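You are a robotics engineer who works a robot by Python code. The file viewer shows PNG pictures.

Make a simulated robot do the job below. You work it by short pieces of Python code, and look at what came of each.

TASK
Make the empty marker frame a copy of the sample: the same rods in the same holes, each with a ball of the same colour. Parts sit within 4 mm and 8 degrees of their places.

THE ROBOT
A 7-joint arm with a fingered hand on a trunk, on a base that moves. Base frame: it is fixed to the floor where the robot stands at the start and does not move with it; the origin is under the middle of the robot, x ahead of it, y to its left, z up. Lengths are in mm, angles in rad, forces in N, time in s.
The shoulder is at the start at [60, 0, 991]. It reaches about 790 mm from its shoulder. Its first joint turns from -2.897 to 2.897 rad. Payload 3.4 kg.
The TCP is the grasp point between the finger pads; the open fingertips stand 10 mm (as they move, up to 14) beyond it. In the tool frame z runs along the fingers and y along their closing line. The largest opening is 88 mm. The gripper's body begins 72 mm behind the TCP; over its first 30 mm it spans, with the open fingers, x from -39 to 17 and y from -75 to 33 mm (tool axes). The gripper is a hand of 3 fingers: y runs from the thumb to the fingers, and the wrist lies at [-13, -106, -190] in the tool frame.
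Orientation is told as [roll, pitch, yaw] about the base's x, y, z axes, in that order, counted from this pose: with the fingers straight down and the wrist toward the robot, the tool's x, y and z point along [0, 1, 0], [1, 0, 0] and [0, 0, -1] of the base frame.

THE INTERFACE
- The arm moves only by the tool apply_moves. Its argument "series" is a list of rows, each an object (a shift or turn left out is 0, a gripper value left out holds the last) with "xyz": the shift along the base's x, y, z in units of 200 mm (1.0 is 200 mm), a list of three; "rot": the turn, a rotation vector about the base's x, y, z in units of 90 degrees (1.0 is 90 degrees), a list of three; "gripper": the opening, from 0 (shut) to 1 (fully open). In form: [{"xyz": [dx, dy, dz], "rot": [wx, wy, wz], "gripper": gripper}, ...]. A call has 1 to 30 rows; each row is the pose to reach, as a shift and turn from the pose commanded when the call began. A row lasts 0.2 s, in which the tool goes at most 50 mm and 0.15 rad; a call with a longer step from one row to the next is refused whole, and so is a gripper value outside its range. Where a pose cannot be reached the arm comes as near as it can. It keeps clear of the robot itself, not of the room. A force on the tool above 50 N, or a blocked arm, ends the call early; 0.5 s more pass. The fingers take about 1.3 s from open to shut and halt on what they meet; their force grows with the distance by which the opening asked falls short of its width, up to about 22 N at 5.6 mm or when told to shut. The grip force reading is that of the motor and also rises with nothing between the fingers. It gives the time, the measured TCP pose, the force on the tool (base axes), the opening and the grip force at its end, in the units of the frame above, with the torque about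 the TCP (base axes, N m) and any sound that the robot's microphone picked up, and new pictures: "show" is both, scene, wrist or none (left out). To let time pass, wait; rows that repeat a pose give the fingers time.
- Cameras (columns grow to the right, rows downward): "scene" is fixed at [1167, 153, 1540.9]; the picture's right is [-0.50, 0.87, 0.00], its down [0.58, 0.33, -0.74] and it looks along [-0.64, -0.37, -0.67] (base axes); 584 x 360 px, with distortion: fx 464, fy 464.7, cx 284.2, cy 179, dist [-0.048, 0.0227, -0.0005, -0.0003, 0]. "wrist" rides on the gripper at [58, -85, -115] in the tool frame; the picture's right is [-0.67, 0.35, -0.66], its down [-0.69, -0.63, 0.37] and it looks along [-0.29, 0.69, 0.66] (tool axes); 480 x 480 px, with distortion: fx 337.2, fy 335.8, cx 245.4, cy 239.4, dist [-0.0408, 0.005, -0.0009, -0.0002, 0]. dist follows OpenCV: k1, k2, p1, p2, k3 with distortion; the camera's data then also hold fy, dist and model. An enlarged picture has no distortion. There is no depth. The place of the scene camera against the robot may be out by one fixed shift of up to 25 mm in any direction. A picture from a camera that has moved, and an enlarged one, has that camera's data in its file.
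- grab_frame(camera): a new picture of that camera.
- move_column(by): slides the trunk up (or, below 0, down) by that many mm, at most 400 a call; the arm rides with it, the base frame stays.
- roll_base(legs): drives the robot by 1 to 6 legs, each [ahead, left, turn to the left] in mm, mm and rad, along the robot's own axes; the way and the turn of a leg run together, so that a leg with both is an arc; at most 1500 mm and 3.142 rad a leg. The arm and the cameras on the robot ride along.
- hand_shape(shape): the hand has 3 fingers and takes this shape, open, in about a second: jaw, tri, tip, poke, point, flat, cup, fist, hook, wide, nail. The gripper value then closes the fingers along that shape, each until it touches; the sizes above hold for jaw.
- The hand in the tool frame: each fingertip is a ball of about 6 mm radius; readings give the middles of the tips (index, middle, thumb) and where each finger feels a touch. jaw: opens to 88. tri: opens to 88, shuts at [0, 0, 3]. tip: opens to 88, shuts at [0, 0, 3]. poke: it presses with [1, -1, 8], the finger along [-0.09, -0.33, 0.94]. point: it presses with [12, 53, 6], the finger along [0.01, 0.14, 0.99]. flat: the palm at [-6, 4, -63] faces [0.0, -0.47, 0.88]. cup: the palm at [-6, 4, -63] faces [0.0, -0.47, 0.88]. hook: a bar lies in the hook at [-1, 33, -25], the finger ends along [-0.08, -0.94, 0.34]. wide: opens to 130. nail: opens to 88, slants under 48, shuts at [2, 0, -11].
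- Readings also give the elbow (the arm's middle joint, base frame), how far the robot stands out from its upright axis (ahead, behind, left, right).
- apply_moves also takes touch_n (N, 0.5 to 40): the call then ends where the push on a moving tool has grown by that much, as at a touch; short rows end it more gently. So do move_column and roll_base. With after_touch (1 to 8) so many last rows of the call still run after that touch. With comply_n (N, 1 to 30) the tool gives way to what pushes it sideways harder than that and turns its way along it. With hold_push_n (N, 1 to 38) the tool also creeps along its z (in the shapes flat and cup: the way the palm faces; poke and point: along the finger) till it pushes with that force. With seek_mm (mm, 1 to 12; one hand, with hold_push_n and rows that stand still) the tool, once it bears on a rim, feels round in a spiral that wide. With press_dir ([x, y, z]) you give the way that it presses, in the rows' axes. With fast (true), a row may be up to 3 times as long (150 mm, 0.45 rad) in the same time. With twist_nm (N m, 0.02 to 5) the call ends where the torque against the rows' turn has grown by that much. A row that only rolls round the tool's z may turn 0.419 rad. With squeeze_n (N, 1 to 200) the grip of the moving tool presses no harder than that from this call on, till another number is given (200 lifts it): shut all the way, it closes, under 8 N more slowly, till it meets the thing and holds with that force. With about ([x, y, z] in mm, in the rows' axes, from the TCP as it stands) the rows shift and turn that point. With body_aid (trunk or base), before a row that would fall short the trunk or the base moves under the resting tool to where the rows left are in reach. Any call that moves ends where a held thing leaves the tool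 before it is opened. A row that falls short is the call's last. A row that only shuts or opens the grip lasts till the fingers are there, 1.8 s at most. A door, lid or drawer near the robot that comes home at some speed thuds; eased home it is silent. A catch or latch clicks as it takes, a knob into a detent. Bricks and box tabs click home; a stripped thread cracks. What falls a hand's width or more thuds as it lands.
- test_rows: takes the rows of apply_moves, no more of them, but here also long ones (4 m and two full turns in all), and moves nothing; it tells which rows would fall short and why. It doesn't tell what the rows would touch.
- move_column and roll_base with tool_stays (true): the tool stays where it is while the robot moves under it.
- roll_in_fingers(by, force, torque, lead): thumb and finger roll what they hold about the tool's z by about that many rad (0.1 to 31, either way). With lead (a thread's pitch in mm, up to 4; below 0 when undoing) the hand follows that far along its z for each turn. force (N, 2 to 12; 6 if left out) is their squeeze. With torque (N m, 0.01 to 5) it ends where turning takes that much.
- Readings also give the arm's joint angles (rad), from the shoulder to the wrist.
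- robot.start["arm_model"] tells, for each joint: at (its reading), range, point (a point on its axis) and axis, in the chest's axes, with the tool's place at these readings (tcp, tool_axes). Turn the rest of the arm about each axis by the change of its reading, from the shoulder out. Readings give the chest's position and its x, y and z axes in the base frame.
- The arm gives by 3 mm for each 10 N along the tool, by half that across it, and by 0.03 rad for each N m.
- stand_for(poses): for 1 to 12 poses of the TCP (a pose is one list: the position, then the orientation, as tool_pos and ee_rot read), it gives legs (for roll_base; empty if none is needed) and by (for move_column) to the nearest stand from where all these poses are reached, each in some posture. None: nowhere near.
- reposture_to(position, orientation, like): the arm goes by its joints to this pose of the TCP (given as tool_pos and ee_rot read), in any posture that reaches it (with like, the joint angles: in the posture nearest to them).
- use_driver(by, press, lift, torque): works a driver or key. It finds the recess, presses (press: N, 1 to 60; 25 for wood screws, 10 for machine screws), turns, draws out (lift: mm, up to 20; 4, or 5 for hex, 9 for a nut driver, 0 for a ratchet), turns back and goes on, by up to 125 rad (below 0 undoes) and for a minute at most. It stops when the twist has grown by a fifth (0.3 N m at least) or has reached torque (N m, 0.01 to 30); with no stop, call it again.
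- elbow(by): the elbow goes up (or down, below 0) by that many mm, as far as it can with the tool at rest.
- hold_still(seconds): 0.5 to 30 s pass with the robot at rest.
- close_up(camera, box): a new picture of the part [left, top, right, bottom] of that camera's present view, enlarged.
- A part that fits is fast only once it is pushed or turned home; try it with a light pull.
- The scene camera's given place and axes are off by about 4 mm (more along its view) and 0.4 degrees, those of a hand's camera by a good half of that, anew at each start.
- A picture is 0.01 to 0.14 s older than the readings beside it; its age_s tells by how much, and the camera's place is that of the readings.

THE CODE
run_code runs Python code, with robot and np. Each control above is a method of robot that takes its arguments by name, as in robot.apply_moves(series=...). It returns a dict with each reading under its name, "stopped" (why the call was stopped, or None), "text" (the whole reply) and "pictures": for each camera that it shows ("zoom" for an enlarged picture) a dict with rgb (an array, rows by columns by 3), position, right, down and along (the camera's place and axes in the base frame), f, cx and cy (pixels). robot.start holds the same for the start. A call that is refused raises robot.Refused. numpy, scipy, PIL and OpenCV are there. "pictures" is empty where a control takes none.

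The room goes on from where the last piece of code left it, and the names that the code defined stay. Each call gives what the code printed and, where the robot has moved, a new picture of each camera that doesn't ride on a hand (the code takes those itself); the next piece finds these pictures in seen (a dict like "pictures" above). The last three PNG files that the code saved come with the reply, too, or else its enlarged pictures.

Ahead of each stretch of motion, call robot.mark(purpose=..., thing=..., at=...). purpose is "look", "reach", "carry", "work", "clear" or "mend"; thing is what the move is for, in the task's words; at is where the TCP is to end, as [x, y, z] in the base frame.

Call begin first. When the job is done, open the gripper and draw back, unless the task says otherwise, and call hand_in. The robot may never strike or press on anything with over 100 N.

Request:
begin()

```text
The code runs in /workdir/runs/start0.
clock: 0.0
tool_pos: [266.3, -279.9, 1042.4]
ee_rot: [-0.001, -0.001, -0.001]
ft_force: [0.4, -0.5, -1.0]
ft_torque: [0.0, 0.0, 0.01]
finger_gap: 87.7
grasp_force: 0.2
shape: jaw
fingertips: [[4.5, 48.9, 2.0], [-8.9, 50.3, 3.6], [-0.3, -50.0, 1.1]]
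joint angles: [0.405, -0.192, -0.737, 1.883, 0.497, 1.164, -1.295]
elbow: [25.8, -11.7, 1251.1]
trunk travel left (down, up): [-464.0, 126.0]
robot x, y, heading: [2.5, -0.6, -0.002]
stands out: [332.0, 245.0, 237.0, 336.0]
chest position: [-0.0, 0.4, 990.3]
chest axes: [[1.0, 0.0, 0.0008], [0.0, 1.0, -0.0002], [-0.0008, 0.0002, 1.0]]
at 0 s; pictures: scene
```

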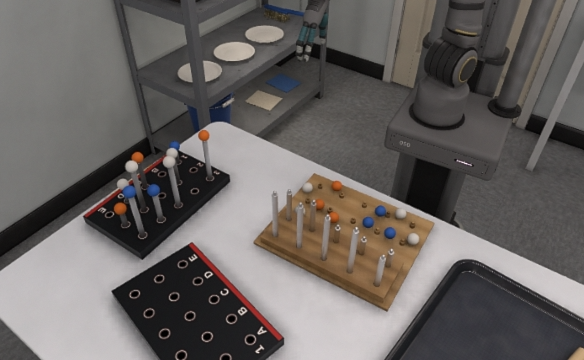

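```python
import numpy as np, cv2
from PIL import Image
print(robot.start.keys())
print(robot.start['text'])
print(robot.start['arm_model'])
p=robot.start['pictures']
for k,v in p.items(): print(k,{a:b for a,b in v.items() if a!='rgb'})
def save(rgb,name): Image.fromarray(np.asarray(rgb,dtype=np.uint8)).save(name)
z1=robot.close_up(camera='scene',box=[75,115,245,265])
z2=robot.close_up(camera='scene',box=[245,160,445,320])
z3=robot.close_up(camera='scene',box=[100,230,300,360])
for n,z in (('z1',z1),('z2',z2),('z3',z3)):
    print({a:b for a,b in z['pictures']['zoom'].items() if a!='rgb'},z['pictures']['zoom']['rgb'].shape)
    save(z['pictures']['zoom']['rgb'],n+'.png')
```

```text
dict_keys(['stopped', 'text', 'clock', 'tool_pos', 'ee_rot', 'ft_force', 'ft_torque', 'finger_gap', 'grasp_force', 'shape', 'fingertips', 'joint angles', 'elbow', 'trunk travel left (down, up)', 'robot x, y, heading', 'stands out', 'chest position', 'chest axes', 'pictures', 'arm_model'])
clock: 0.0
tool_pos: [266.3, -279.9, 1042.4]
ee_rot: [-0.001, -0.001, -0.001]
ft_force: [0.4, -0.5, -1.0]
ft_torque: [0.0, 0.0, 0.01]
finger_gap: 87.7
grasp_force: 0.2
shape: jaw
fingertips: [[4.5, 48.9, 2.0], [-8.9, 50.3, 3.6], [-0.3, -50.0, 1.1]]
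joint angles: [0.405, -0.192, -0.737, 1.883, 0.497, 1.164, -1.295]
elbow: [25.8, -11.7, 1251.1]
trunk travel left (down, up): [-464.0, 126.0]
robot x, y, heading: [2.5, -0.6, -0.002]
stands out: [332.0, 245.0, 237.0, 336.0]
chest position: [-0.0, 0.4, 990.3]
chest axes: [[1.0, 0.0, 0.0008], [0.0, 1.0, -0.0002], [-0.0008, 0.0002, 1.0]]
{'at': [0.40561, -0.19268, -0.73566, 1.88251, 0.49672, 1.16326, -1.29486], 'range': [[-2.86234, 2.86234], [-1.46608, 2.05949], [-2.56563, 2.56563], [0.03491, 2.56563], [-2.86234, 2.86234], [-2.00713, 2.00713], [-3.00197, 3.00197]], 'point': [[60.7, -0.1, -153.2], [60.8, -0.2, 0.3], [47.1, 5.7, 77.0], [29.0, -11.5, 260.8], [71.1, -106.3, 277.7], [163.6, -292.9, 242.5], [205.7, -292.9, 186.6]], 'axis': [[-0.0008, 0.0002, -1.0], [0.3947, 0.9188, -0.0002], [-0.1751, 0.0754, 0.9817], [0.8979, 0.4212, 0.1278], [0.4381, -0.8834, -0.1665], [0.769, 0.2724, 0.5784], [0.6011, 0.0001, -0.7992]], 'slides': [False, False, False, False, False, False, False], 'tcp': [269.4, -280.2, 52.6], 'tool_axes': [[0.0001, 1.0, 0.0001], [1.0, -0.0001, -0.0009], [-0.0009, 0.0001, -1.0]]}
scene {'position': array([1167. ,  153. , 1540.9]), 'right': array([-0.4959,  0.8684,  0.    ]), 'down': array([ 0.5849,  0.334 , -0.7391]), 'along': array([-0.6418, -0.3666, -0.6735]), 'f': 464.0, 'cx': 284.2, 'cy': 179.0, 'fy': 464.7, 'dist': array([-0.048 ,  0.0227, -0.0005, -0.0003,  0.    ]), 'model': 'radial', 'age_s': 0.05}
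wrist {'position': array([ 182.8, -222.2, 1158.3]), 'right': array([ 0.3491, -0.6705,  0.6547]), 'down': array([-0.6289, -0.6856, -0.3667]), 'along': array([ 0.6948, -0.2837, -0.6609]), 'f': 337.2, 'cx': 245.4, 'cy': 239.4, 'fy': 335.8, 'dist': array([-0.0408,  0.005 , -0.0009, -0.0002,  0.    ]), 'model': 'radial', 'age_s': 0.041}
{'position': array([1167. ,  153. , 1540.9]), 'right': array([-0.4959,  0.8684,  0.    ]), 'down': array([ 0.5849,  0.334 , -0.7391]), 'along': array([-0.6418, -0.3666, -0.6735]), 'f': 1102.6, 'cx': 589.6, 'cy': 153.0, 'age_s': 0.05} (359, 584, 3)
{'position': array([1167. ,  153. , 1540.9]), 'right': array([-0.4959,  0.8684,  0.    ]), 'down': array([ 0.5849,  0.334 , -0.7391]), 'along': array([-0.6418, -0.3666, -0.6735]), 'f': 1034.0, 'cx': 154.7, 'cy': 42.4, 'age_s': 0.05} (359, 584, 3)
{'position': array([1167. ,  153. , 1540.9]), 'right': array([-0.4959,  0.8684,  0.    ]), 'down': array([ 0.5849,  0.334 , -0.7391]), 'along': array([-0.6418, -0.3666, -0.6735]), 'f': 1261.1, 'cx': 523.8, 'cy': -138.7, 'age_s': 0.05} (359, 584, 3)
at 0 s; pictures: z1.png, z2.png, z3.png
```

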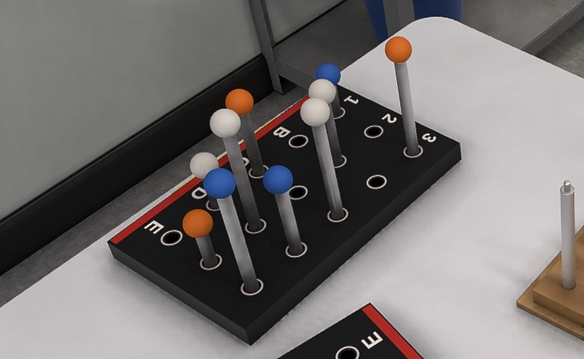

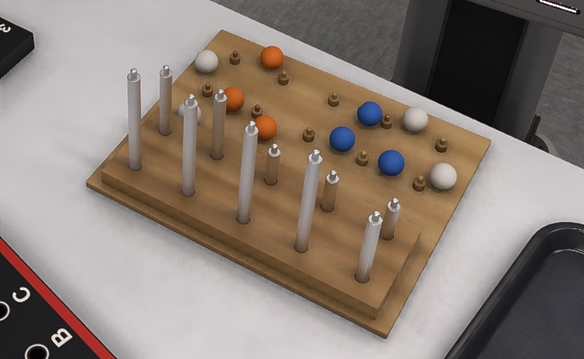

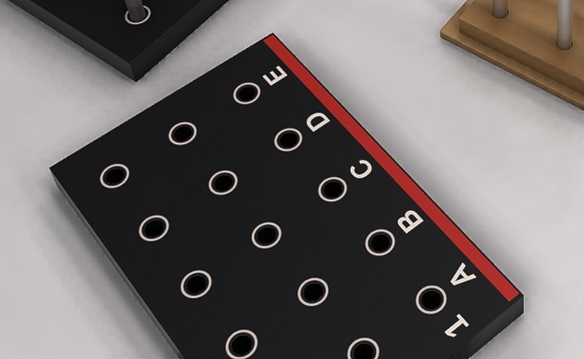

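```python
w=robot.grab_frame(camera='wrist')
save(w['pictures']['wrist']['rgb'],'w.png')
def zoom(cam,box,name=None,up=2):
    z=robot.close_up(camera=cam,box=[int(round(b)) for b in box])['pictures']['zoom']
    if name:
        im=cv2.resize(z['rgb'],None,fx=up,fy=up,interpolation=cv2.INTER_CUBIC)
        save(im,name)
    return z
za=zoom('scene',[100,170,200,240],'z1.png')
zb=zoom('scene',[120,125,230,200],'z2.png')
print({a:b for a,b in za.items() if a!='rgb'})
```

```text
{'position': array([1167. ,  153. , 1540.9]), 'right': array([-0.4959,  0.8684,  0.    ]), 'down': array([ 0.5849,  0.334 , -0.7391]), 'along': array([-0.6418, -0.3666, -0.6735]), 'f': 2367.8, 'cx': 980.7, 'cy': 46.0, 'age_s': 0.05}
at 0 s; pictures: w.png, z1.png, z2.png
```

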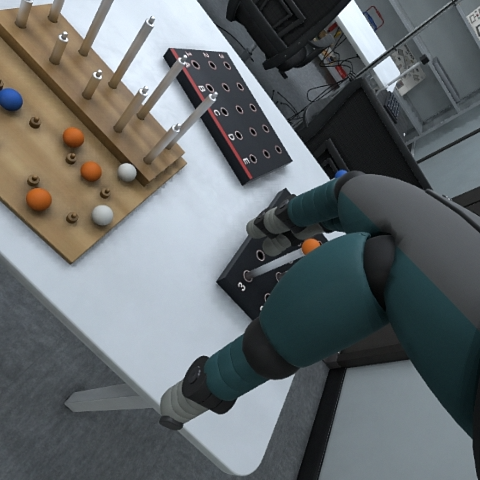

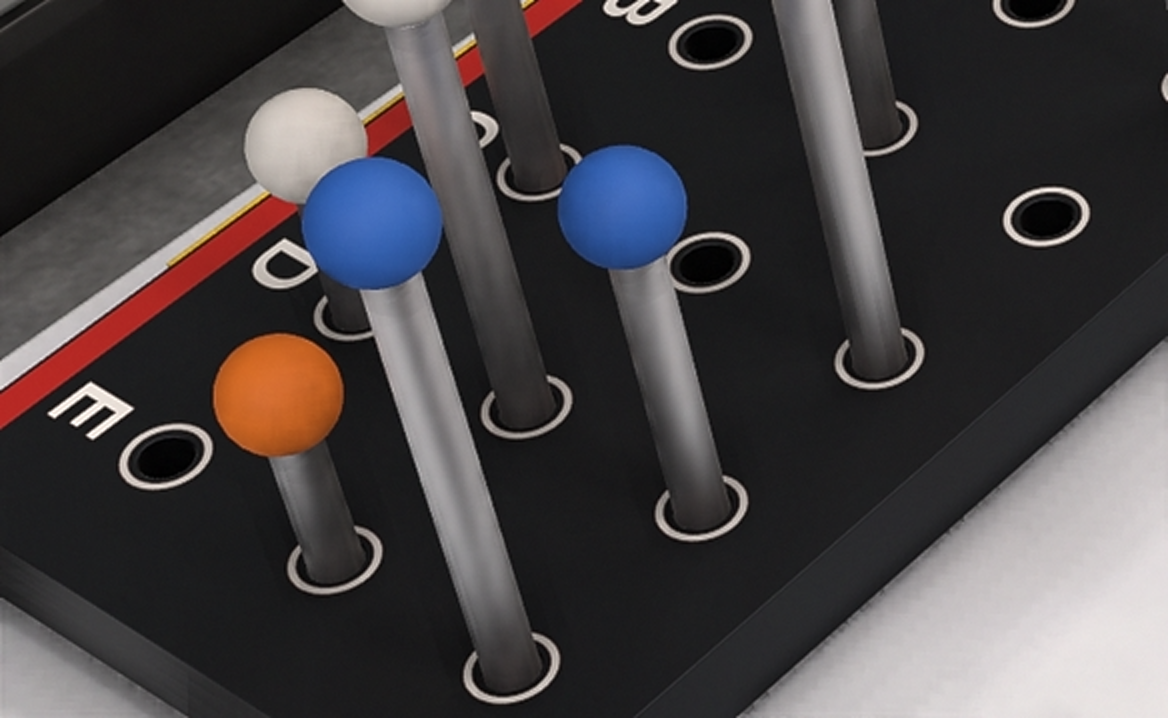

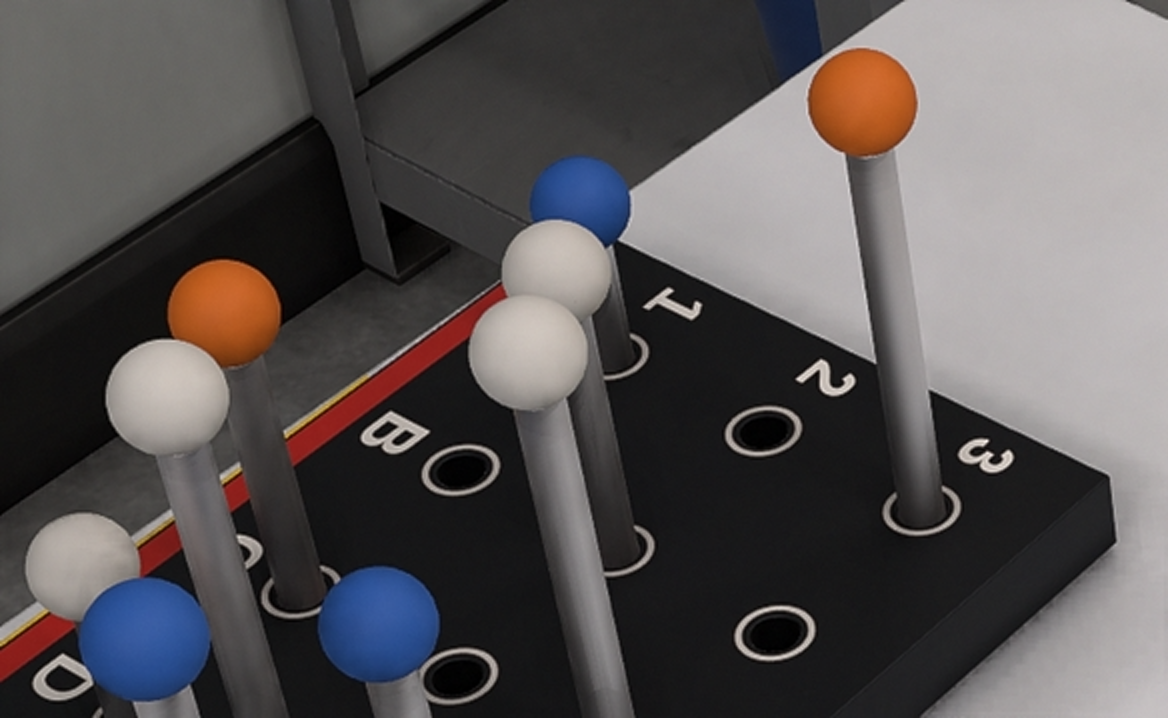

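```python
W0a=zoom('wrist',[0,0,240,240],'z1.png')
W0b=zoom('wrist',[150,40,310,200],'z2.png')
S0a=zoom('scene',[260,175,360,280],'z3.png')
for z in (W0a,W0b,S0a): print({a:b for a,b in z.items() if a!='rgb'},z['rgb'].shape)
```

```text
{'position': array([ 182.8, -222.2, 1158.3]), 'right': array([ 0.3491, -0.6705,  0.6547]), 'down': array([-0.6289, -0.6856, -0.3667]), 'along': array([ 0.6948, -0.2837, -0.6609]), 'f': 646.7, 'cx': 489.7, 'cy': 478.4, 'age_s': 0.041} (480, 480, 3)
{'position': array([ 182.8, -222.2, 1158.3]), 'right': array([ 0.3491, -0.6705,  0.6547]), 'down': array([-0.6289, -0.6856, -0.3667]), 'along': array([ 0.6948, -0.2837, -0.6609]), 'f': 988.4, 'cx': 285.9, 'cy': 596.0, 'age_s': 0.041} (480, 480, 3)
{'position': array([1167. ,  153. , 1540.9]), 'right': array([-0.4959,  0.8684,  0.    ]), 'down': array([ 0.5849,  0.334 , -0.7391]), 'along': array([-0.6418, -0.3666, -0.6735]), 'f': 1584.9, 'cx': 203.3, 'cy': 13.5, 'age_s': 0.05} (359, 584, 3)
at 0 s; pictures: z1.png, z2.png, z3.png
```

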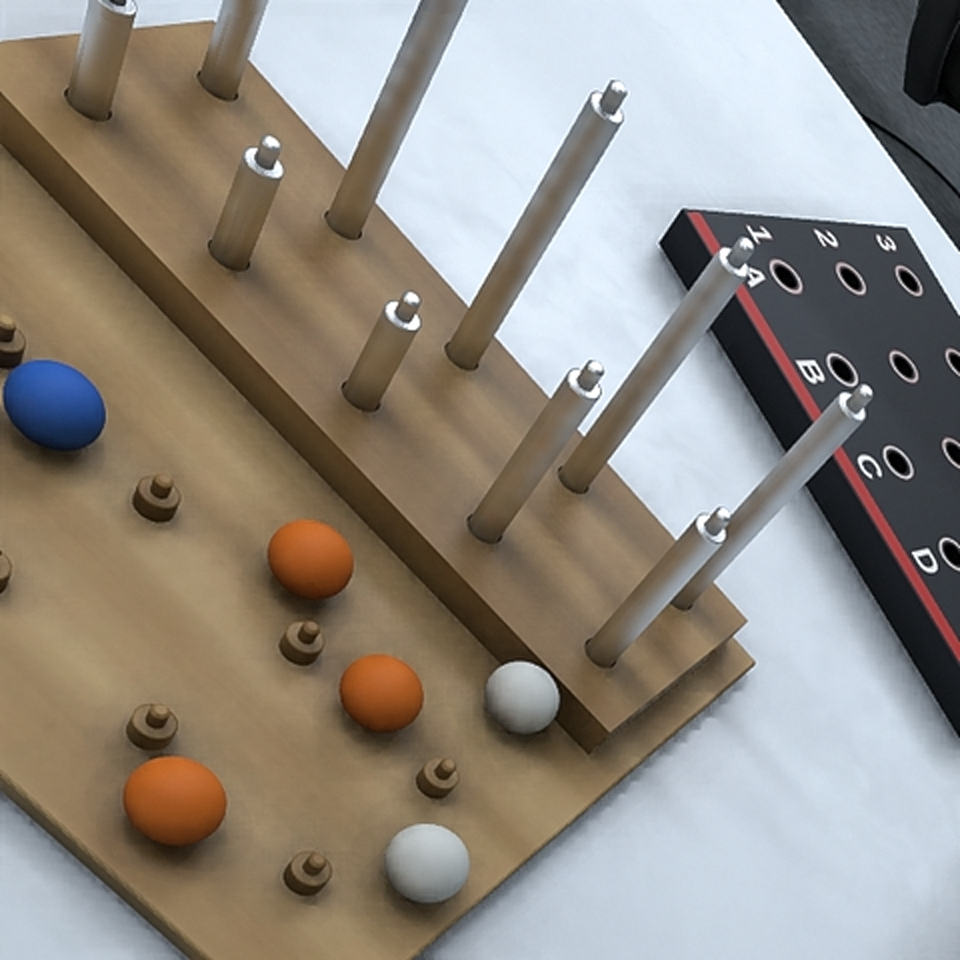

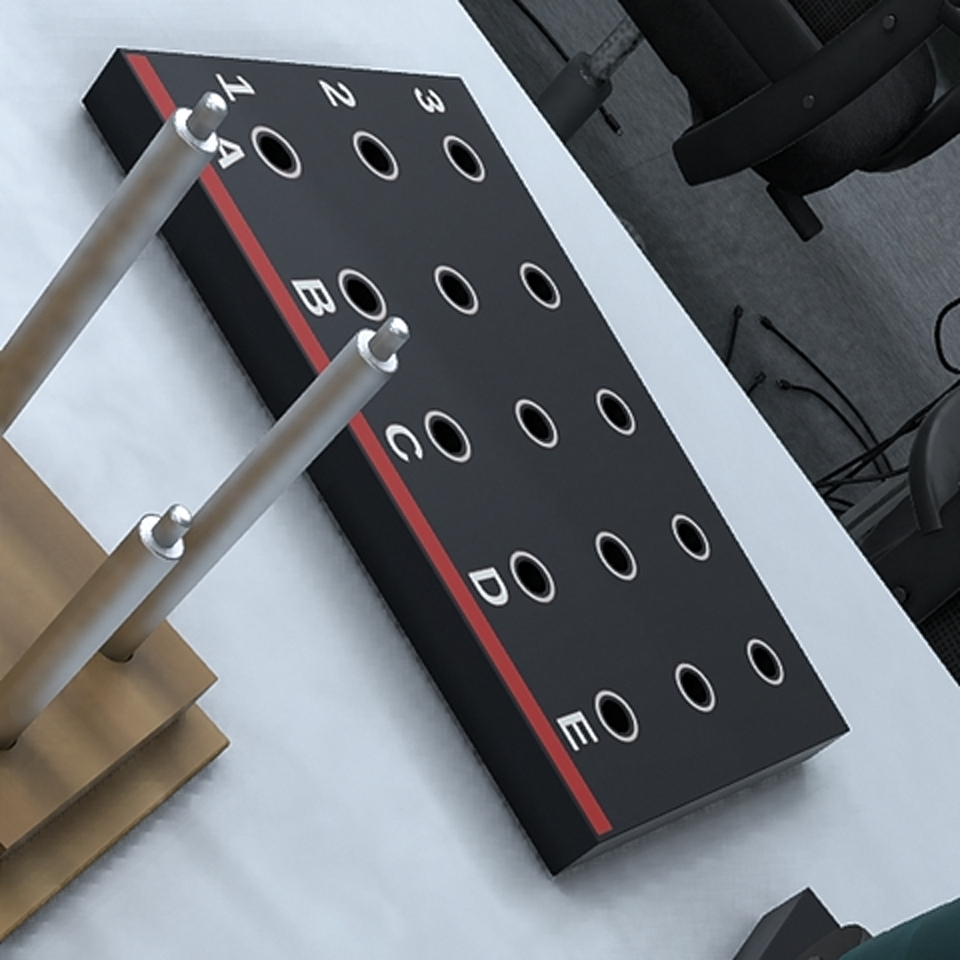

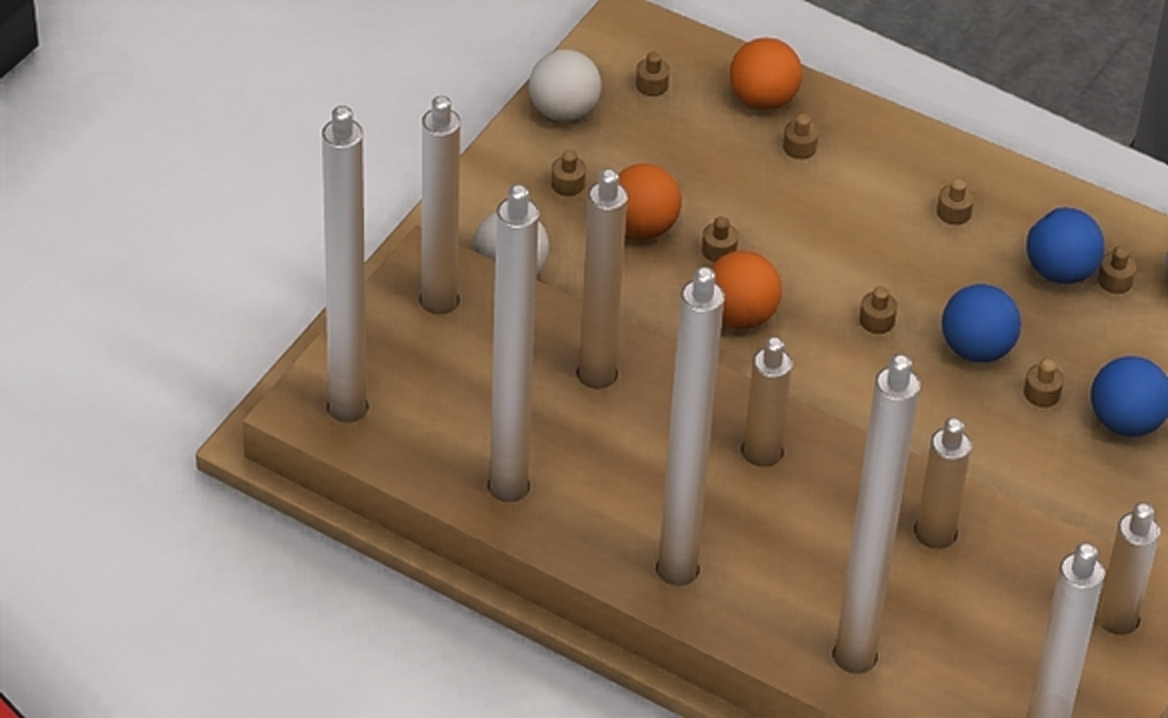

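```python
from scipy.optimize import least_squares
from scipy.spatial.transform import Rotation as Rot
np.set_printoptions(precision=2,suppress=True,linewidth=160)
def camR(c):
    M=np.array([c['right'],c['down'],c['along']],float)
    U,_,Vt=np.linalg.svd(M); return U@Vt
def ray(c,uv,up=1):
    u,v=uv
    if up!=1: u=(u+0.5)/up-0.5; v=(v+0.5)/up-0.5
    if 'dist' in c and c.get('dist') is not None:
        K=np.array([[c['f'],0,c['cx']],[0,c.get('fy',c['f']),c['cy']],[0,0,1]])
        x,y=cv2.undistortPoints(np.array([[[u,v]]],float),K,np.array(c['dist']))[0,0]
    else:
        x=(u-c['cx'])/c['f']; y=(v-c['cy'])/c.get('fy',c['f'])
    d=camR(c).T@np.array([x,y,1.]); return np.array(c['position'],float),d/np.linalg.norm(d)
def proj(c,P):
    P=np.atleast_2d(np.array(P,float)); q=(camR(c)@(P-c['position']).T).T
    x=q[:,0]/q[:,2]; y=q[:,1]/q[:,2]
    if 'dist' in c and c.get('dist') is not None:
        k1,k2,p1,p2,k3=c['dist']; r2=x*x+y*y; s=1+k1*r2+k2*r2*r2+k3*r2**3
        x,y=x*s+2*p1*x*y+p2*(r2+2*x*x), y*s+p1*(r2+2*y*y)+2*p2*x*y
    return np.c_[c['f']*x+c['cx'],c.get('fy',c['f'])*y+c['cy']]
def tri(rays):
    A=np.zeros((3,3));b=np.zeros(3)
    for o,d in rays:
        M=np.eye(3)-np.outer(d,d);A+=M;b+=M@o
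    P=np.linalg.solve(A,b)
    return P,[ (np.eye(3)-np.outer(d,d))@(P-o) for o,d in rays]
def onz(r,z):
    o,d=r; return o+d*(z-o[2])/d[2]
Z3=z3['pictures']['zoom'];Z2=z2['pictures']['zoom'];Z1=z1['pictures']['zoom']
hs={'E1':(246,93),'E2':(182,133),'E3':(114,176),'D1':(288,139),'D2':(222,182),'D3':(153,228),'C1':(332,189),'C2':(266,235),'C3':(196,284),'B1':(380,242),'B2':(313,292),'A1':(431,299)}
hw={'A1':(276,152),'A2':(375,155),'A3':(464,158),'B1':(362,294),'B2':(456,290),'B3':(540,285),'C1':(447,436),'C2':(536,423),'C3':(615,411),'D1':(532,577),'D2':(616,556),'D3':(691,537),'E1':(616,716),'E2':(695,687),'E3':(765,662)}
for k in hs:
    P,e=tri([ray(Z3,hs[k]),ray(W0b,hw[k],2)]);print(k,P,e[0])
pairs={'L1':((342,116),(861,394)),'L2':((517,195),(742,247)),'L3':((704,278),(616,90)),'M1':((441,106),(720,517)),'M2':((608,180),(593,370)),'S1':((774,348),(409,302)),'S2':((953,428),(269,146)),
'w1':((565,86),(427,863)),'o1':((766,73),(175,800)),'o2':((644,202),(382,693)),'o3':((743,289),(310,559)),'b1':((981,323),(55,405))}
for k,(a,b) in pairs.items():
    P,e=tri([ray(S0a,a,2),ray(W0a,b,2)]);print(k,P,e[0])
```

```text
E1 [ 766.16 -314.07  777.66] [-0.16  0.86 -0.45]
E2 [ 817.59 -331.52  777.82] [-0.13  0.8  -0.45]
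E3 [ 869.2  -349.14  777.41] [-0.11  0.71 -0.43]
D1 [ 783.53 -261.47  777.9 ] [-0.17  0.81 -0.35]
D2 [ 835.39 -279.26  777.85] [-0.19  0.98 -0.47]
D3 [ 887.06 -296.64  777.81] [-0.15  0.83 -0.43]
C1 [ 801.64 -208.86  777.93] [-0.24  0.99 -0.35]
C2 [ 853.12 -226.37  777.93] [-0.21  0.93 -0.38]
C3 [ 904.52 -243.69  777.93] [-0.19  0.89 -0.4 ]
B1 [ 819.26 -156.2   778.3 ] [-0.25  0.92 -0.26]
B2 [ 870.92 -173.79  777.84] [-0.2   0.78 -0.26]
A1 [ 836.91 -103.86  778.32] [-0.3   0.97 -0.2 ]
L1 [ 604.32 -188.81  906.1 ] [-0.27  1.02 -0.31]
L2 [ 607.48 -129.52  906.37] [-0.41  1.27 -0.21]
L3 [610.48 -70.19 906.86] [-0.38  1.01 -0.03]
M1 [ 550.1  -186.22  866.35] [-0.28  0.95 -0.23]
M2 [ 553.35 -126.83  866.68] [-0.36  1.06 -0.11]
S1 [555.81 -67.47 826.98] [-0.46  1.16  0.03]
S2 [558.53  -8.31 827.53] [-0.59  1.34  0.2 ]
w1 [ 433.12 -200.82  772.01] [-0.31  0.97 -0.15]
o1 [ 392.03 -141.68  772.5 ] [-0.47  1.22  0.  ]
o2 [ 470.74 -150.89  772.23] [-0.34  0.96 -0.07]
o3 [ 490.81 -104.06  772.75] [-0.48  1.24  0.  ]
b1 [465.94 -30.08 773.02] [-0.58  1.29  0.22]
at 0 s; pictures: none, as the robot has not moved
```

```python
Sfull=robot.grab_frame(camera='scene')['pictures']['scene']
Wfull=w['pictures']['wrist']
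Sr=zoom('scene',[370,0,584,240],'z1.png')
Sh=zoom('scene',[280,0,350,70],'z2.png')
Wh=zoom('wrist',[140,150,480,480],'z3.png')
for uv in [(215,123),(260,143),(330,175),(450,232),(584,288),(100,198),(0,270)]:
    print(uv,onz(ray(Sfull,uv),750))
for uv in [(0,200),(100,330),(230,470),(280,420),(200,0),(300,140)]:
    print('w',uv,onz(ray(Wfull,uv),750))
print(proj(Sfull,[[60,0,837],[60,0,991],[266,-280,1042]]))
```

```text
(215, 123) [ 303.01 -573.23  750.  ]
(260, 143) [ 318.33 -408.8   750.  ]
(330, 175) [ 342.13 -183.29  750.  ]
(450, 232) [381.76 136.56 750.  ]
(584, 288) [396.51 418.29 750.  ]
(100, 198) [ 695.76 -633.25  750.  ]
(0, 270) [ 958.29 -656.9   750.  ]
w (0, 200) [ 371.57 -112.56  750.  ]
w (100, 330) [ 327.54 -291.91  750.  ]
w (230, 470) [ 285.02 -537.84  750.  ]
w (280, 420) [ 382.71 -596.75  750.  ]
w (200, 0) [1113.36   36.12  750.  ]
w (300, 140) [1042.83 -395.44  750.  ]
[[438.87 112.59]
 [452.53  60.59]
 [314.71  48.3 ]]
at 0 s; pictures: z1.png, z2.png, z3.png
```

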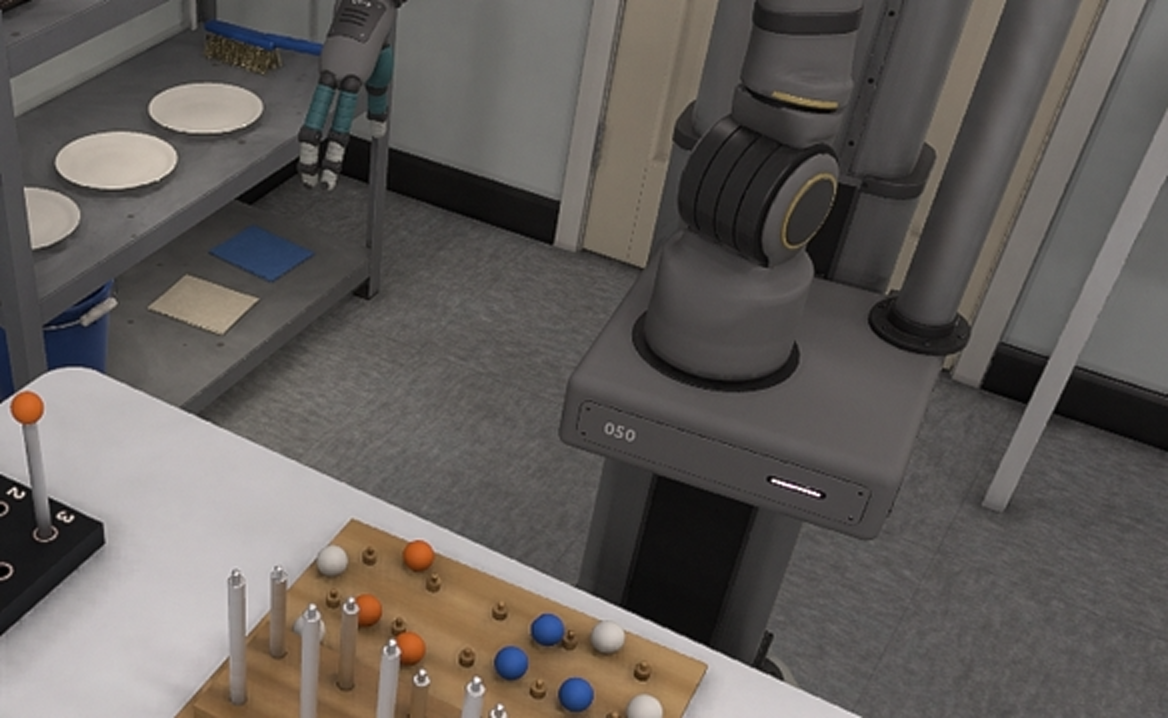

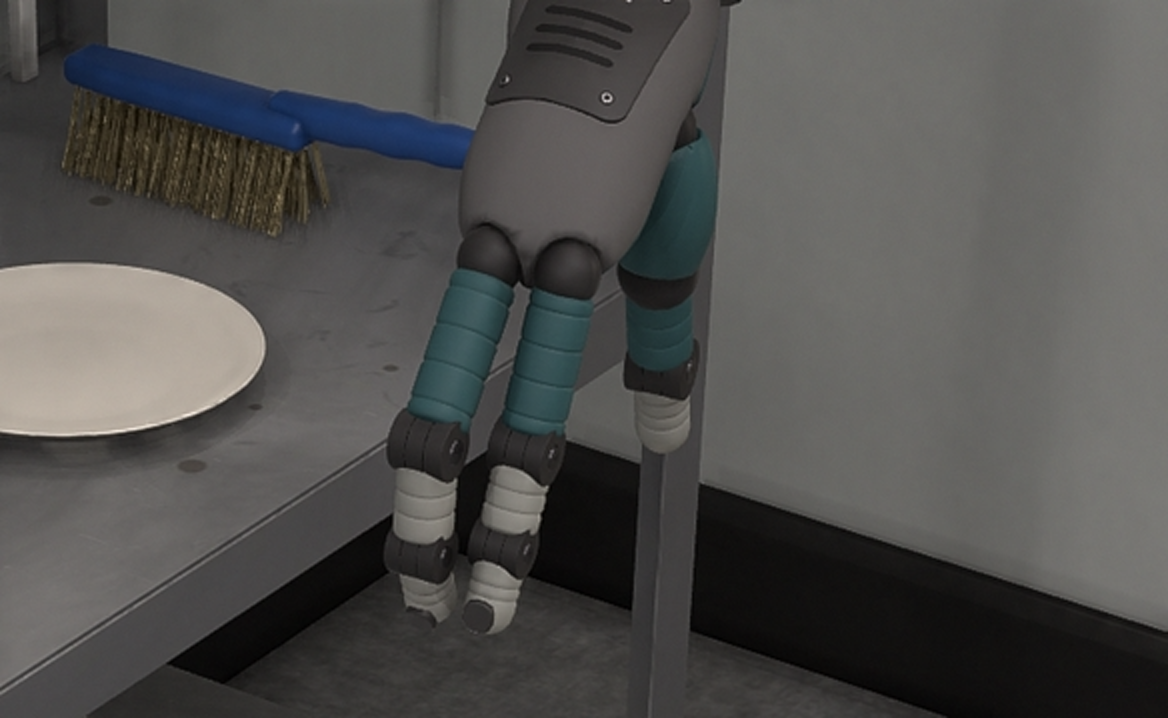

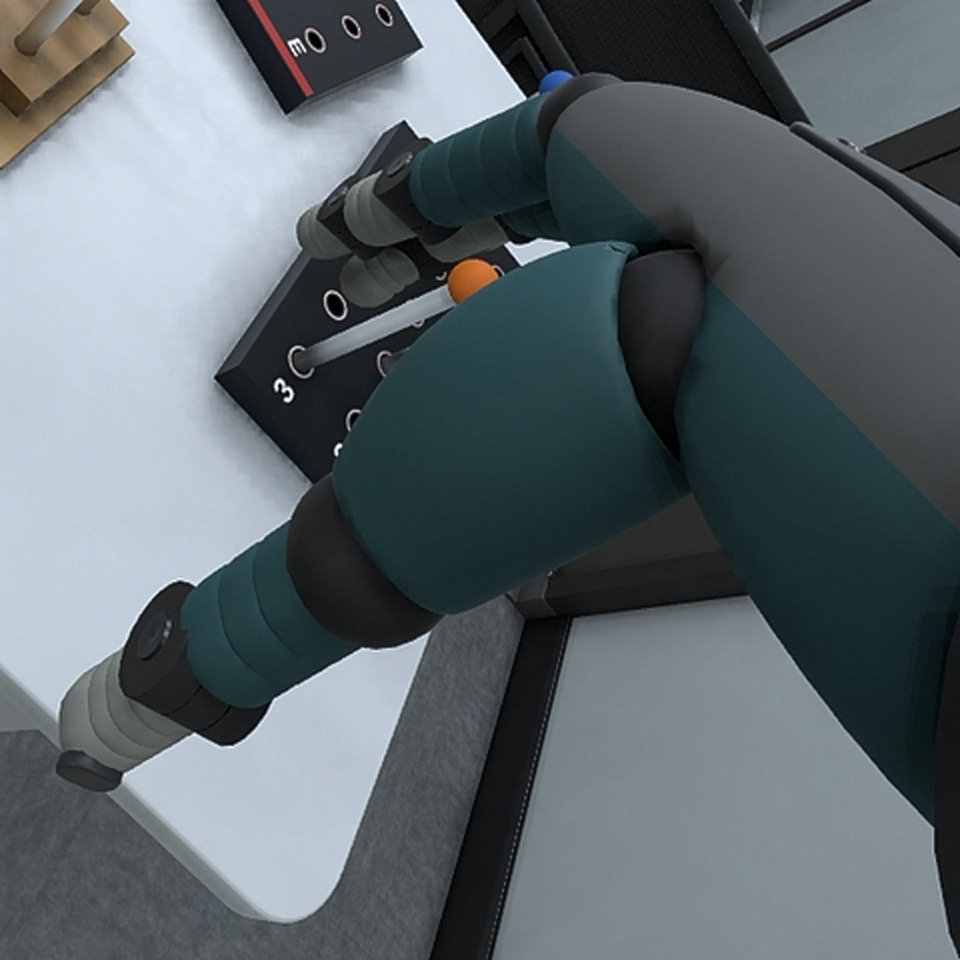

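```python
for uv in [(570,385),(880,485),(945,360),(562,440),(872,540)]:
    print(uv,[onz(ray(Sr,uv,2),z) for z in (837,780)])
for uv in [(610,460),(585,590),(800,525),(755,660),(655,480),(628,605),(750,510),(712,640)]:
    print('col',uv,[onz(ray(Sr,uv,2),z) for z in (700,550,400)])
def P(x,y,z,yaw=0): return [x,y,z,0,0,yaw]
for name,poses in {
 'frame':[P(922,-139,810),P(869,-349,900),P(766,-314,810),P(922,-139,1000)],
 'frame+rods':[P(922,-139,900),P(869,-349,900),P(766,-314,810),P(550,-186,850),P(561,51,810),P(616,48,850)],
 'balls+rods':[P(392,-141,772),P(433,-200,772),P(440,90,772),P(604,-188,930),P(616,48,880)],
 'all':[P(392,-141,772),P(440,90,772),P(922,-139,900),P(869,-349,900)]}.items():
    r=robot.stand_for(poses=poses); print(name,r['text'])
```

```text
(570, 385) [array([193.71, -95.86, 837.  ]), array([ 114.89, -116.01,  780.  ])]
(880, 485) [array([199.28, 166.77, 837.  ]), array([120.91, 167.88, 780.  ])]
(945, 360) [array([ -8.11, 181.49, 837.  ]), array([-103.26,  183.8 ,  780.  ])]
(562, 440) [array([270.38, -74.44, 837.  ]), array([197.77, -92.86, 780.  ])]
(872, 540) [array([269.56, 174.88, 837.  ]), array([196.88, 176.65, 780.  ])]
col (610, 460) [array([102.43, -66.91, 700.  ]), array([ -87.47, -106.13,  550.  ]), array([-277.37, -145.36,  400.  ])]
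col (585, 590) [array([286.7 , -25.82, 700.  ]), array([129.67, -57.72, 550.  ]), array([-27.36, -89.62, 400.  ])]
col (800, 525) [array([106.7, 117.1, 700. ]), array([-82.44, 110.69, 550.  ]), array([-271.57,  104.29,  400.  ])]
col (755, 660) [array([295.69, 125.65, 700.  ]), array([140.27, 120.77, 550.  ]), array([-15.15, 115.89, 400.  ])]
col (655, 480) [array([110.19, -19.35, 700.  ]), array([-78.32, -50.09, 550.  ]), array([-266.84,  -80.83,  400.  ])]
col (628, 605) [array([285.88,  12.95, 700.  ]), array([128.71, -12.04, 550.  ]), array([-28.47, -37.02, 400.  ])]
col (750, 510) [array([108.61,  71.39, 700.  ]), array([-80.19,  56.83, 550.  ]), array([-268.99,   42.27,  400.  ])]
col (712, 640) [array([290.89,  88.06, 700.  ]), array([134.6 ,  76.48, 550.  ]), array([-21.68,  64.9 , 400.  ])]
frame legs: [[300.0, -150.0, 0.0]]
by: 100.0
frame+rods legs: None
by: None
balls+rods legs: [[75.0, 0.0, 0.0]]
by: 100.0
all legs: None
by: None
at 0 s; pictures: scene
```

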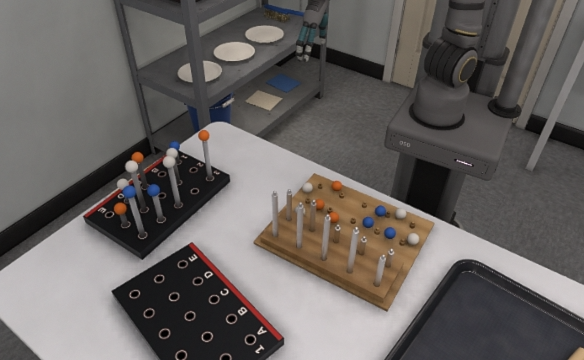

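```python
Wb1=zoom('wrist',[15,115,145,245],'z1.png')
Sb1=zoom('scene',[285,172,375,228],'z2.png')
Sb2=zoom('scene',[345,198,435,254],'z3.png')
```

```text
at 0 s; pictures: z1.png, z2.png, z3.png
```

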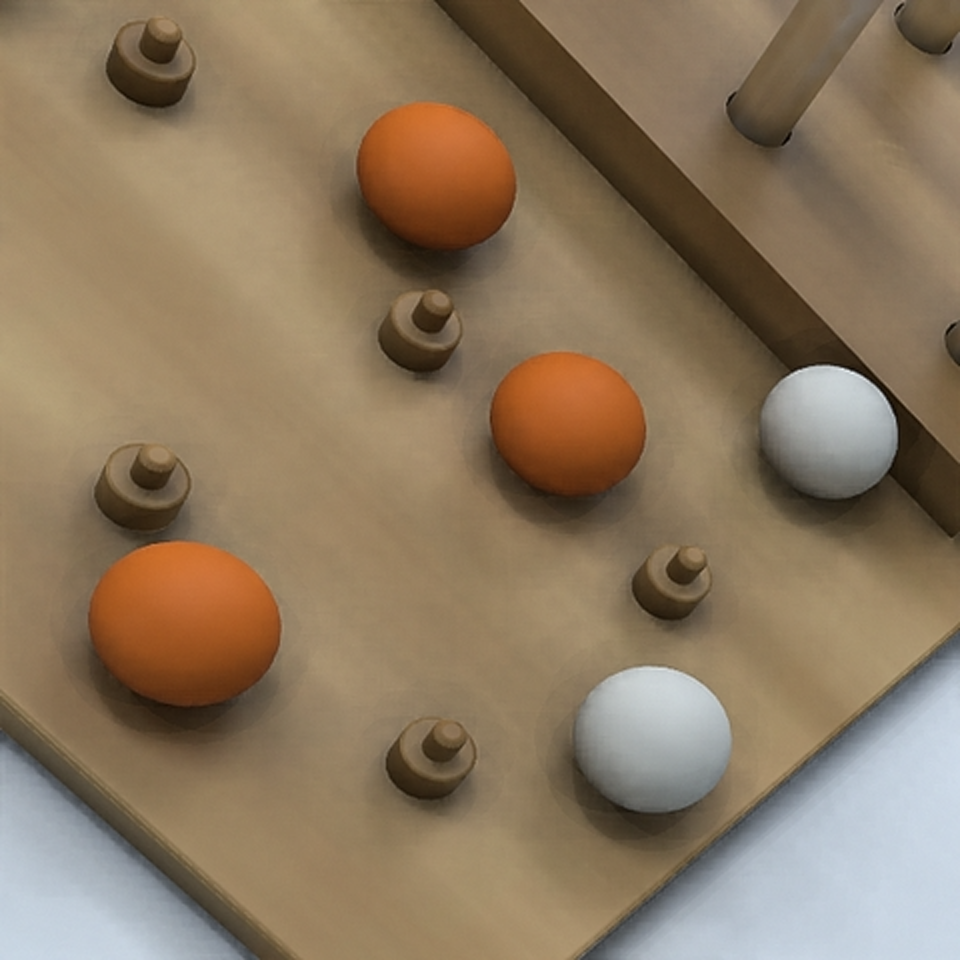

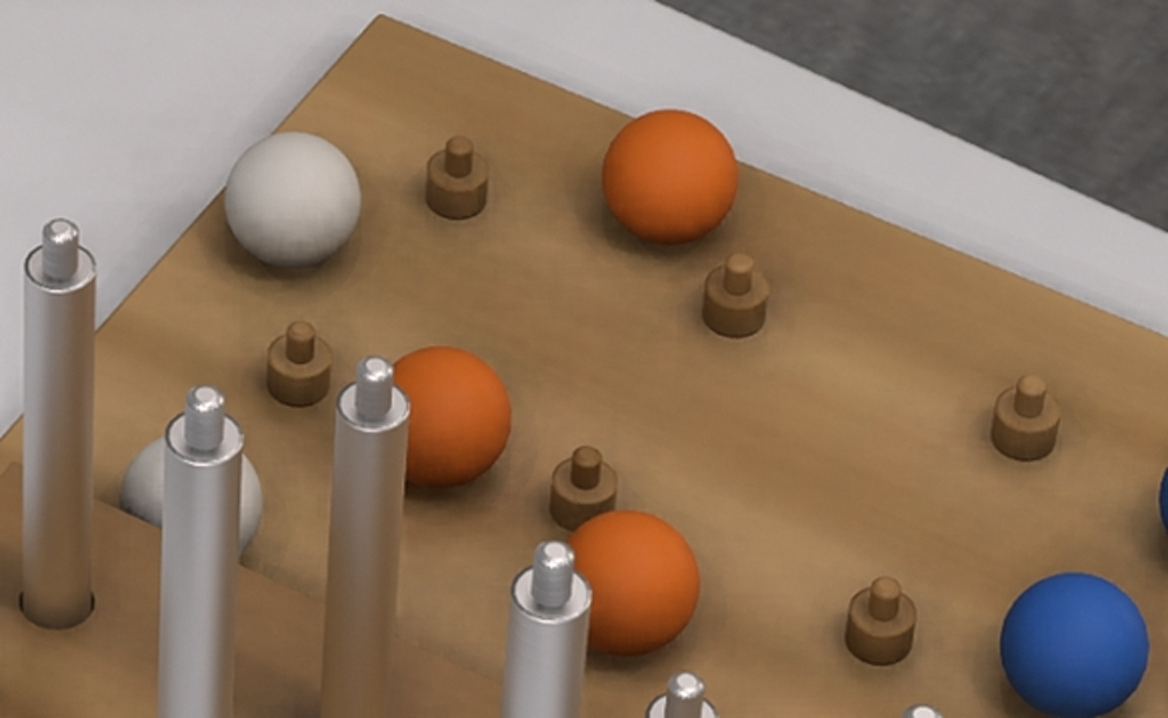

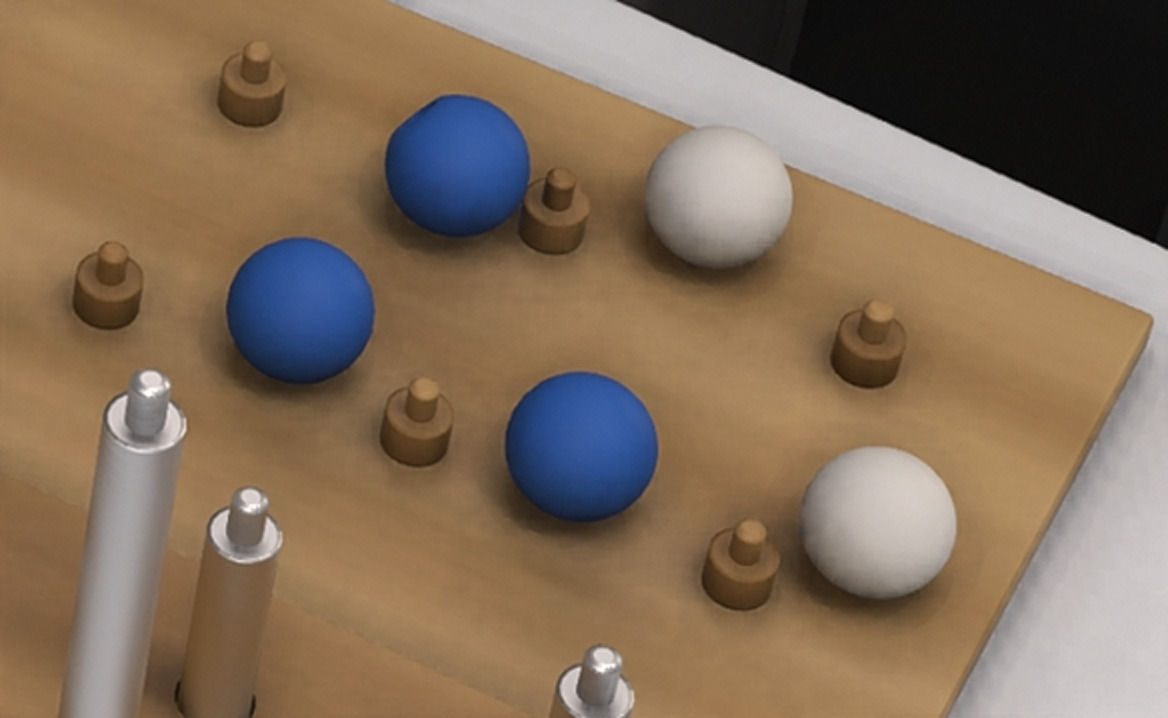

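```python
import time
AM=robot.start['arm_model']
q_at=np.array(AM['at']);JP=np.array(AM['point'],float);JA=np.array(AM['axis'],float);JA/=np.linalg.norm(JA,axis=1)[:,None];JR=np.array(AM['range'])
R0=np.array([[0,1,0],[1,0,0],[0,0,-1.]]).T
def rv(v): return Rot.from_rotvec(v).as_matrix()
def fk(q,full=False):
    R=np.eye(3);t=np.zeros(3);pts=[];axs=[]
    for i in range(7):
        pts.append(R@JP[i]+t);axs.append(R@JA[i])
        Ri=cv2.Rodrigues(JA[i]*(q[i]-q_at[i]))[0];ti=JP[i]-Ri@JP[i]
        t=R@ti+t;R=R@Ri
    p=R@np.array(AM['tcp'])+t;Rt=R@np.array(AM['tool_axes']).T
    return (p,Rt,np.array(pts),np.array(axs)) if full else (p,Rt)
def Rtool(rpy): return Rot.from_euler('xyz',rpy).as_matrix()@R0
def rpy_of(R): return Rot.from_matrix(R@R0.T).as_euler('xyz')
def ik(p,R,base,q0=None,it=60):
    # base: x,y,heading,chest z
    Rb=rv([0,0,base[2]]);pc=Rb.T@(np.array(p)-[base[0],base[1],base[3]]);Rc=Rb.T@R
    q=(q_at if q0 is None else q0).copy()
    for _ in range(it):
        pp,RR,pts,axs=fk(q,True)
        e=np.r_[(pc-pp)/300,cv2.Rodrigues(Rc@RR.T)[0].ravel()]
        if np.linalg.norm(e)<1e-4: break
        J=np.r_[np.cross(axs,pp-pts).T/300,axs.T]
        Ji=J.T@np.linalg.inv(J@J.T+2e-3*np.eye(6))
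        dq=Ji@e
        n=np.abs(dq).max()
        if n>0.3:dq*=0.3/n
        q=np.clip(q+dq,JR[:,0],JR[:,1])
    return q,np.linalg.norm(e[:3])*300,np.linalg.norm(e[3:])
print(fk(np.zeros(7),True))
for q4 in (0.035,0.3,0.6,1.0,2.0,2.56):
    q=q_at.copy();q[3]=q4;_,_,pts,_=fk(q,True);print(q4,np.linalg.norm(pts[5]-pts[1]))
print(R0.T@(JP[5]-AM['tcp']),R0.T@(JP[6]-AM['tcp']),R0.T@JA[6])
```

```text
(array([ 91.18,  12.39, 786.67]), array([[-0. , -0.8,  0.6],
       [ 1. , -0. , -0. ],
       [ 0. ,  0.6,  0.8]]), array([[  60.7 ,   -0.1 , -153.2 ],
       [  60.83,   -0.2 ,    0.3 ],
       [  60.87,   -0.22,   78.44],
       [  95.27,   -0.26,  260.71],
       [  61.15,   -0.24,  360.11],
       [  61.35,   -0.32,  571.34],
       [  61.4 ,   -0.28,  641.32]]), array([[-0.,  0., -1.],
       [ 0.,  1.,  0.],
       [ 0., -0.,  1.],
       [ 0.,  1.,  0.],
       [ 0., -0.,  1.],
       [ 0.,  1.,  0.],
       [ 0., -0.,  1.]]))
0.035 572.1469448541455
0.3 574.8923197057047
0.6 565.9341547523558
1.0 534.4561034910627
2.0 368.49633834009273
2.56 234.2145166776048
[ -12.7 -105.8 -189.9] [ -12.7  -63.7 -134. ] [0.  0.6 0.8]
at 0 s; pictures: none, as the robot has not moved
```

```python
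from scipy.ndimage import map_coordinates, gaussian_filter
CAM={'scene':Sfull,'wrist':Wfull}
def grab(cam):
    CAM[cam]=robot.grab_frame(camera=cam)['pictures'][cam]; return CAM[cam]
def zoom_at(cam,P,half=None,name=None,up=2):
    c=CAM[cam];u,v=proj(c,P)[0];H,Wd=c['rgb'].shape[:2]
    hx,hy=(40,40) if cam=='wrist' else (49,30)
    if half is not None: hy=half*hy/hx;hx=half
    u=np.clip(u,hx,Wd-hx);v=np.clip(v,hy,H-hy)
    return zoom(cam,[u-hx,v-hy,u+hx,v+hy],name,up)
def montage(ims,name,cols=3,size=None):
    ims=[np.asarray(i,np.uint8) for i in ims]
    if size: ims=[cv2.resize(i,(size,int(size*i.shape[0]/i.shape[1])),interpolation=cv2.INTER_CUBIC) for i in ims]
    h=max(i.shape[0] for i in ims);w_=max(i.shape[1] for i in ims);rows=-(-len(ims)//cols)
    out=np.zeros((rows*h,cols*w_,3),np.uint8)
    for k,i in enumerate(ims): out[(k//cols)*h:(k//cols)*h+i.shape[0],(k%cols)*w_:(k%cols)*w_+i.shape[1]]=i
    save(out,name)
def crop(z,P,half=80,scale=4):
    u,v=proj(z,P)[0]
    M=np.array([[scale,0,(half-u)*scale],[0,scale,(half-v)*scale]],float)
    return cv2.warpAffine(z['rgb'],M,(int(2*half*scale),)*2,flags=cv2.INTER_CUBIC)
ims=[]
for cam,P_ in (('scene',[801,-209,778]),('scene',[610,-70,902]),('scene',[425,20,772]),('wrist',[801,-209,778]),('wrist',[610,-70,902]),('wrist',[556,-67,785])):
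    z=zoom_at(cam,P_);ims.append(crop(z,P_,60,4))
montage(ims,'z1.png')
```

```text
at 0 s; pictures: z1.png
```

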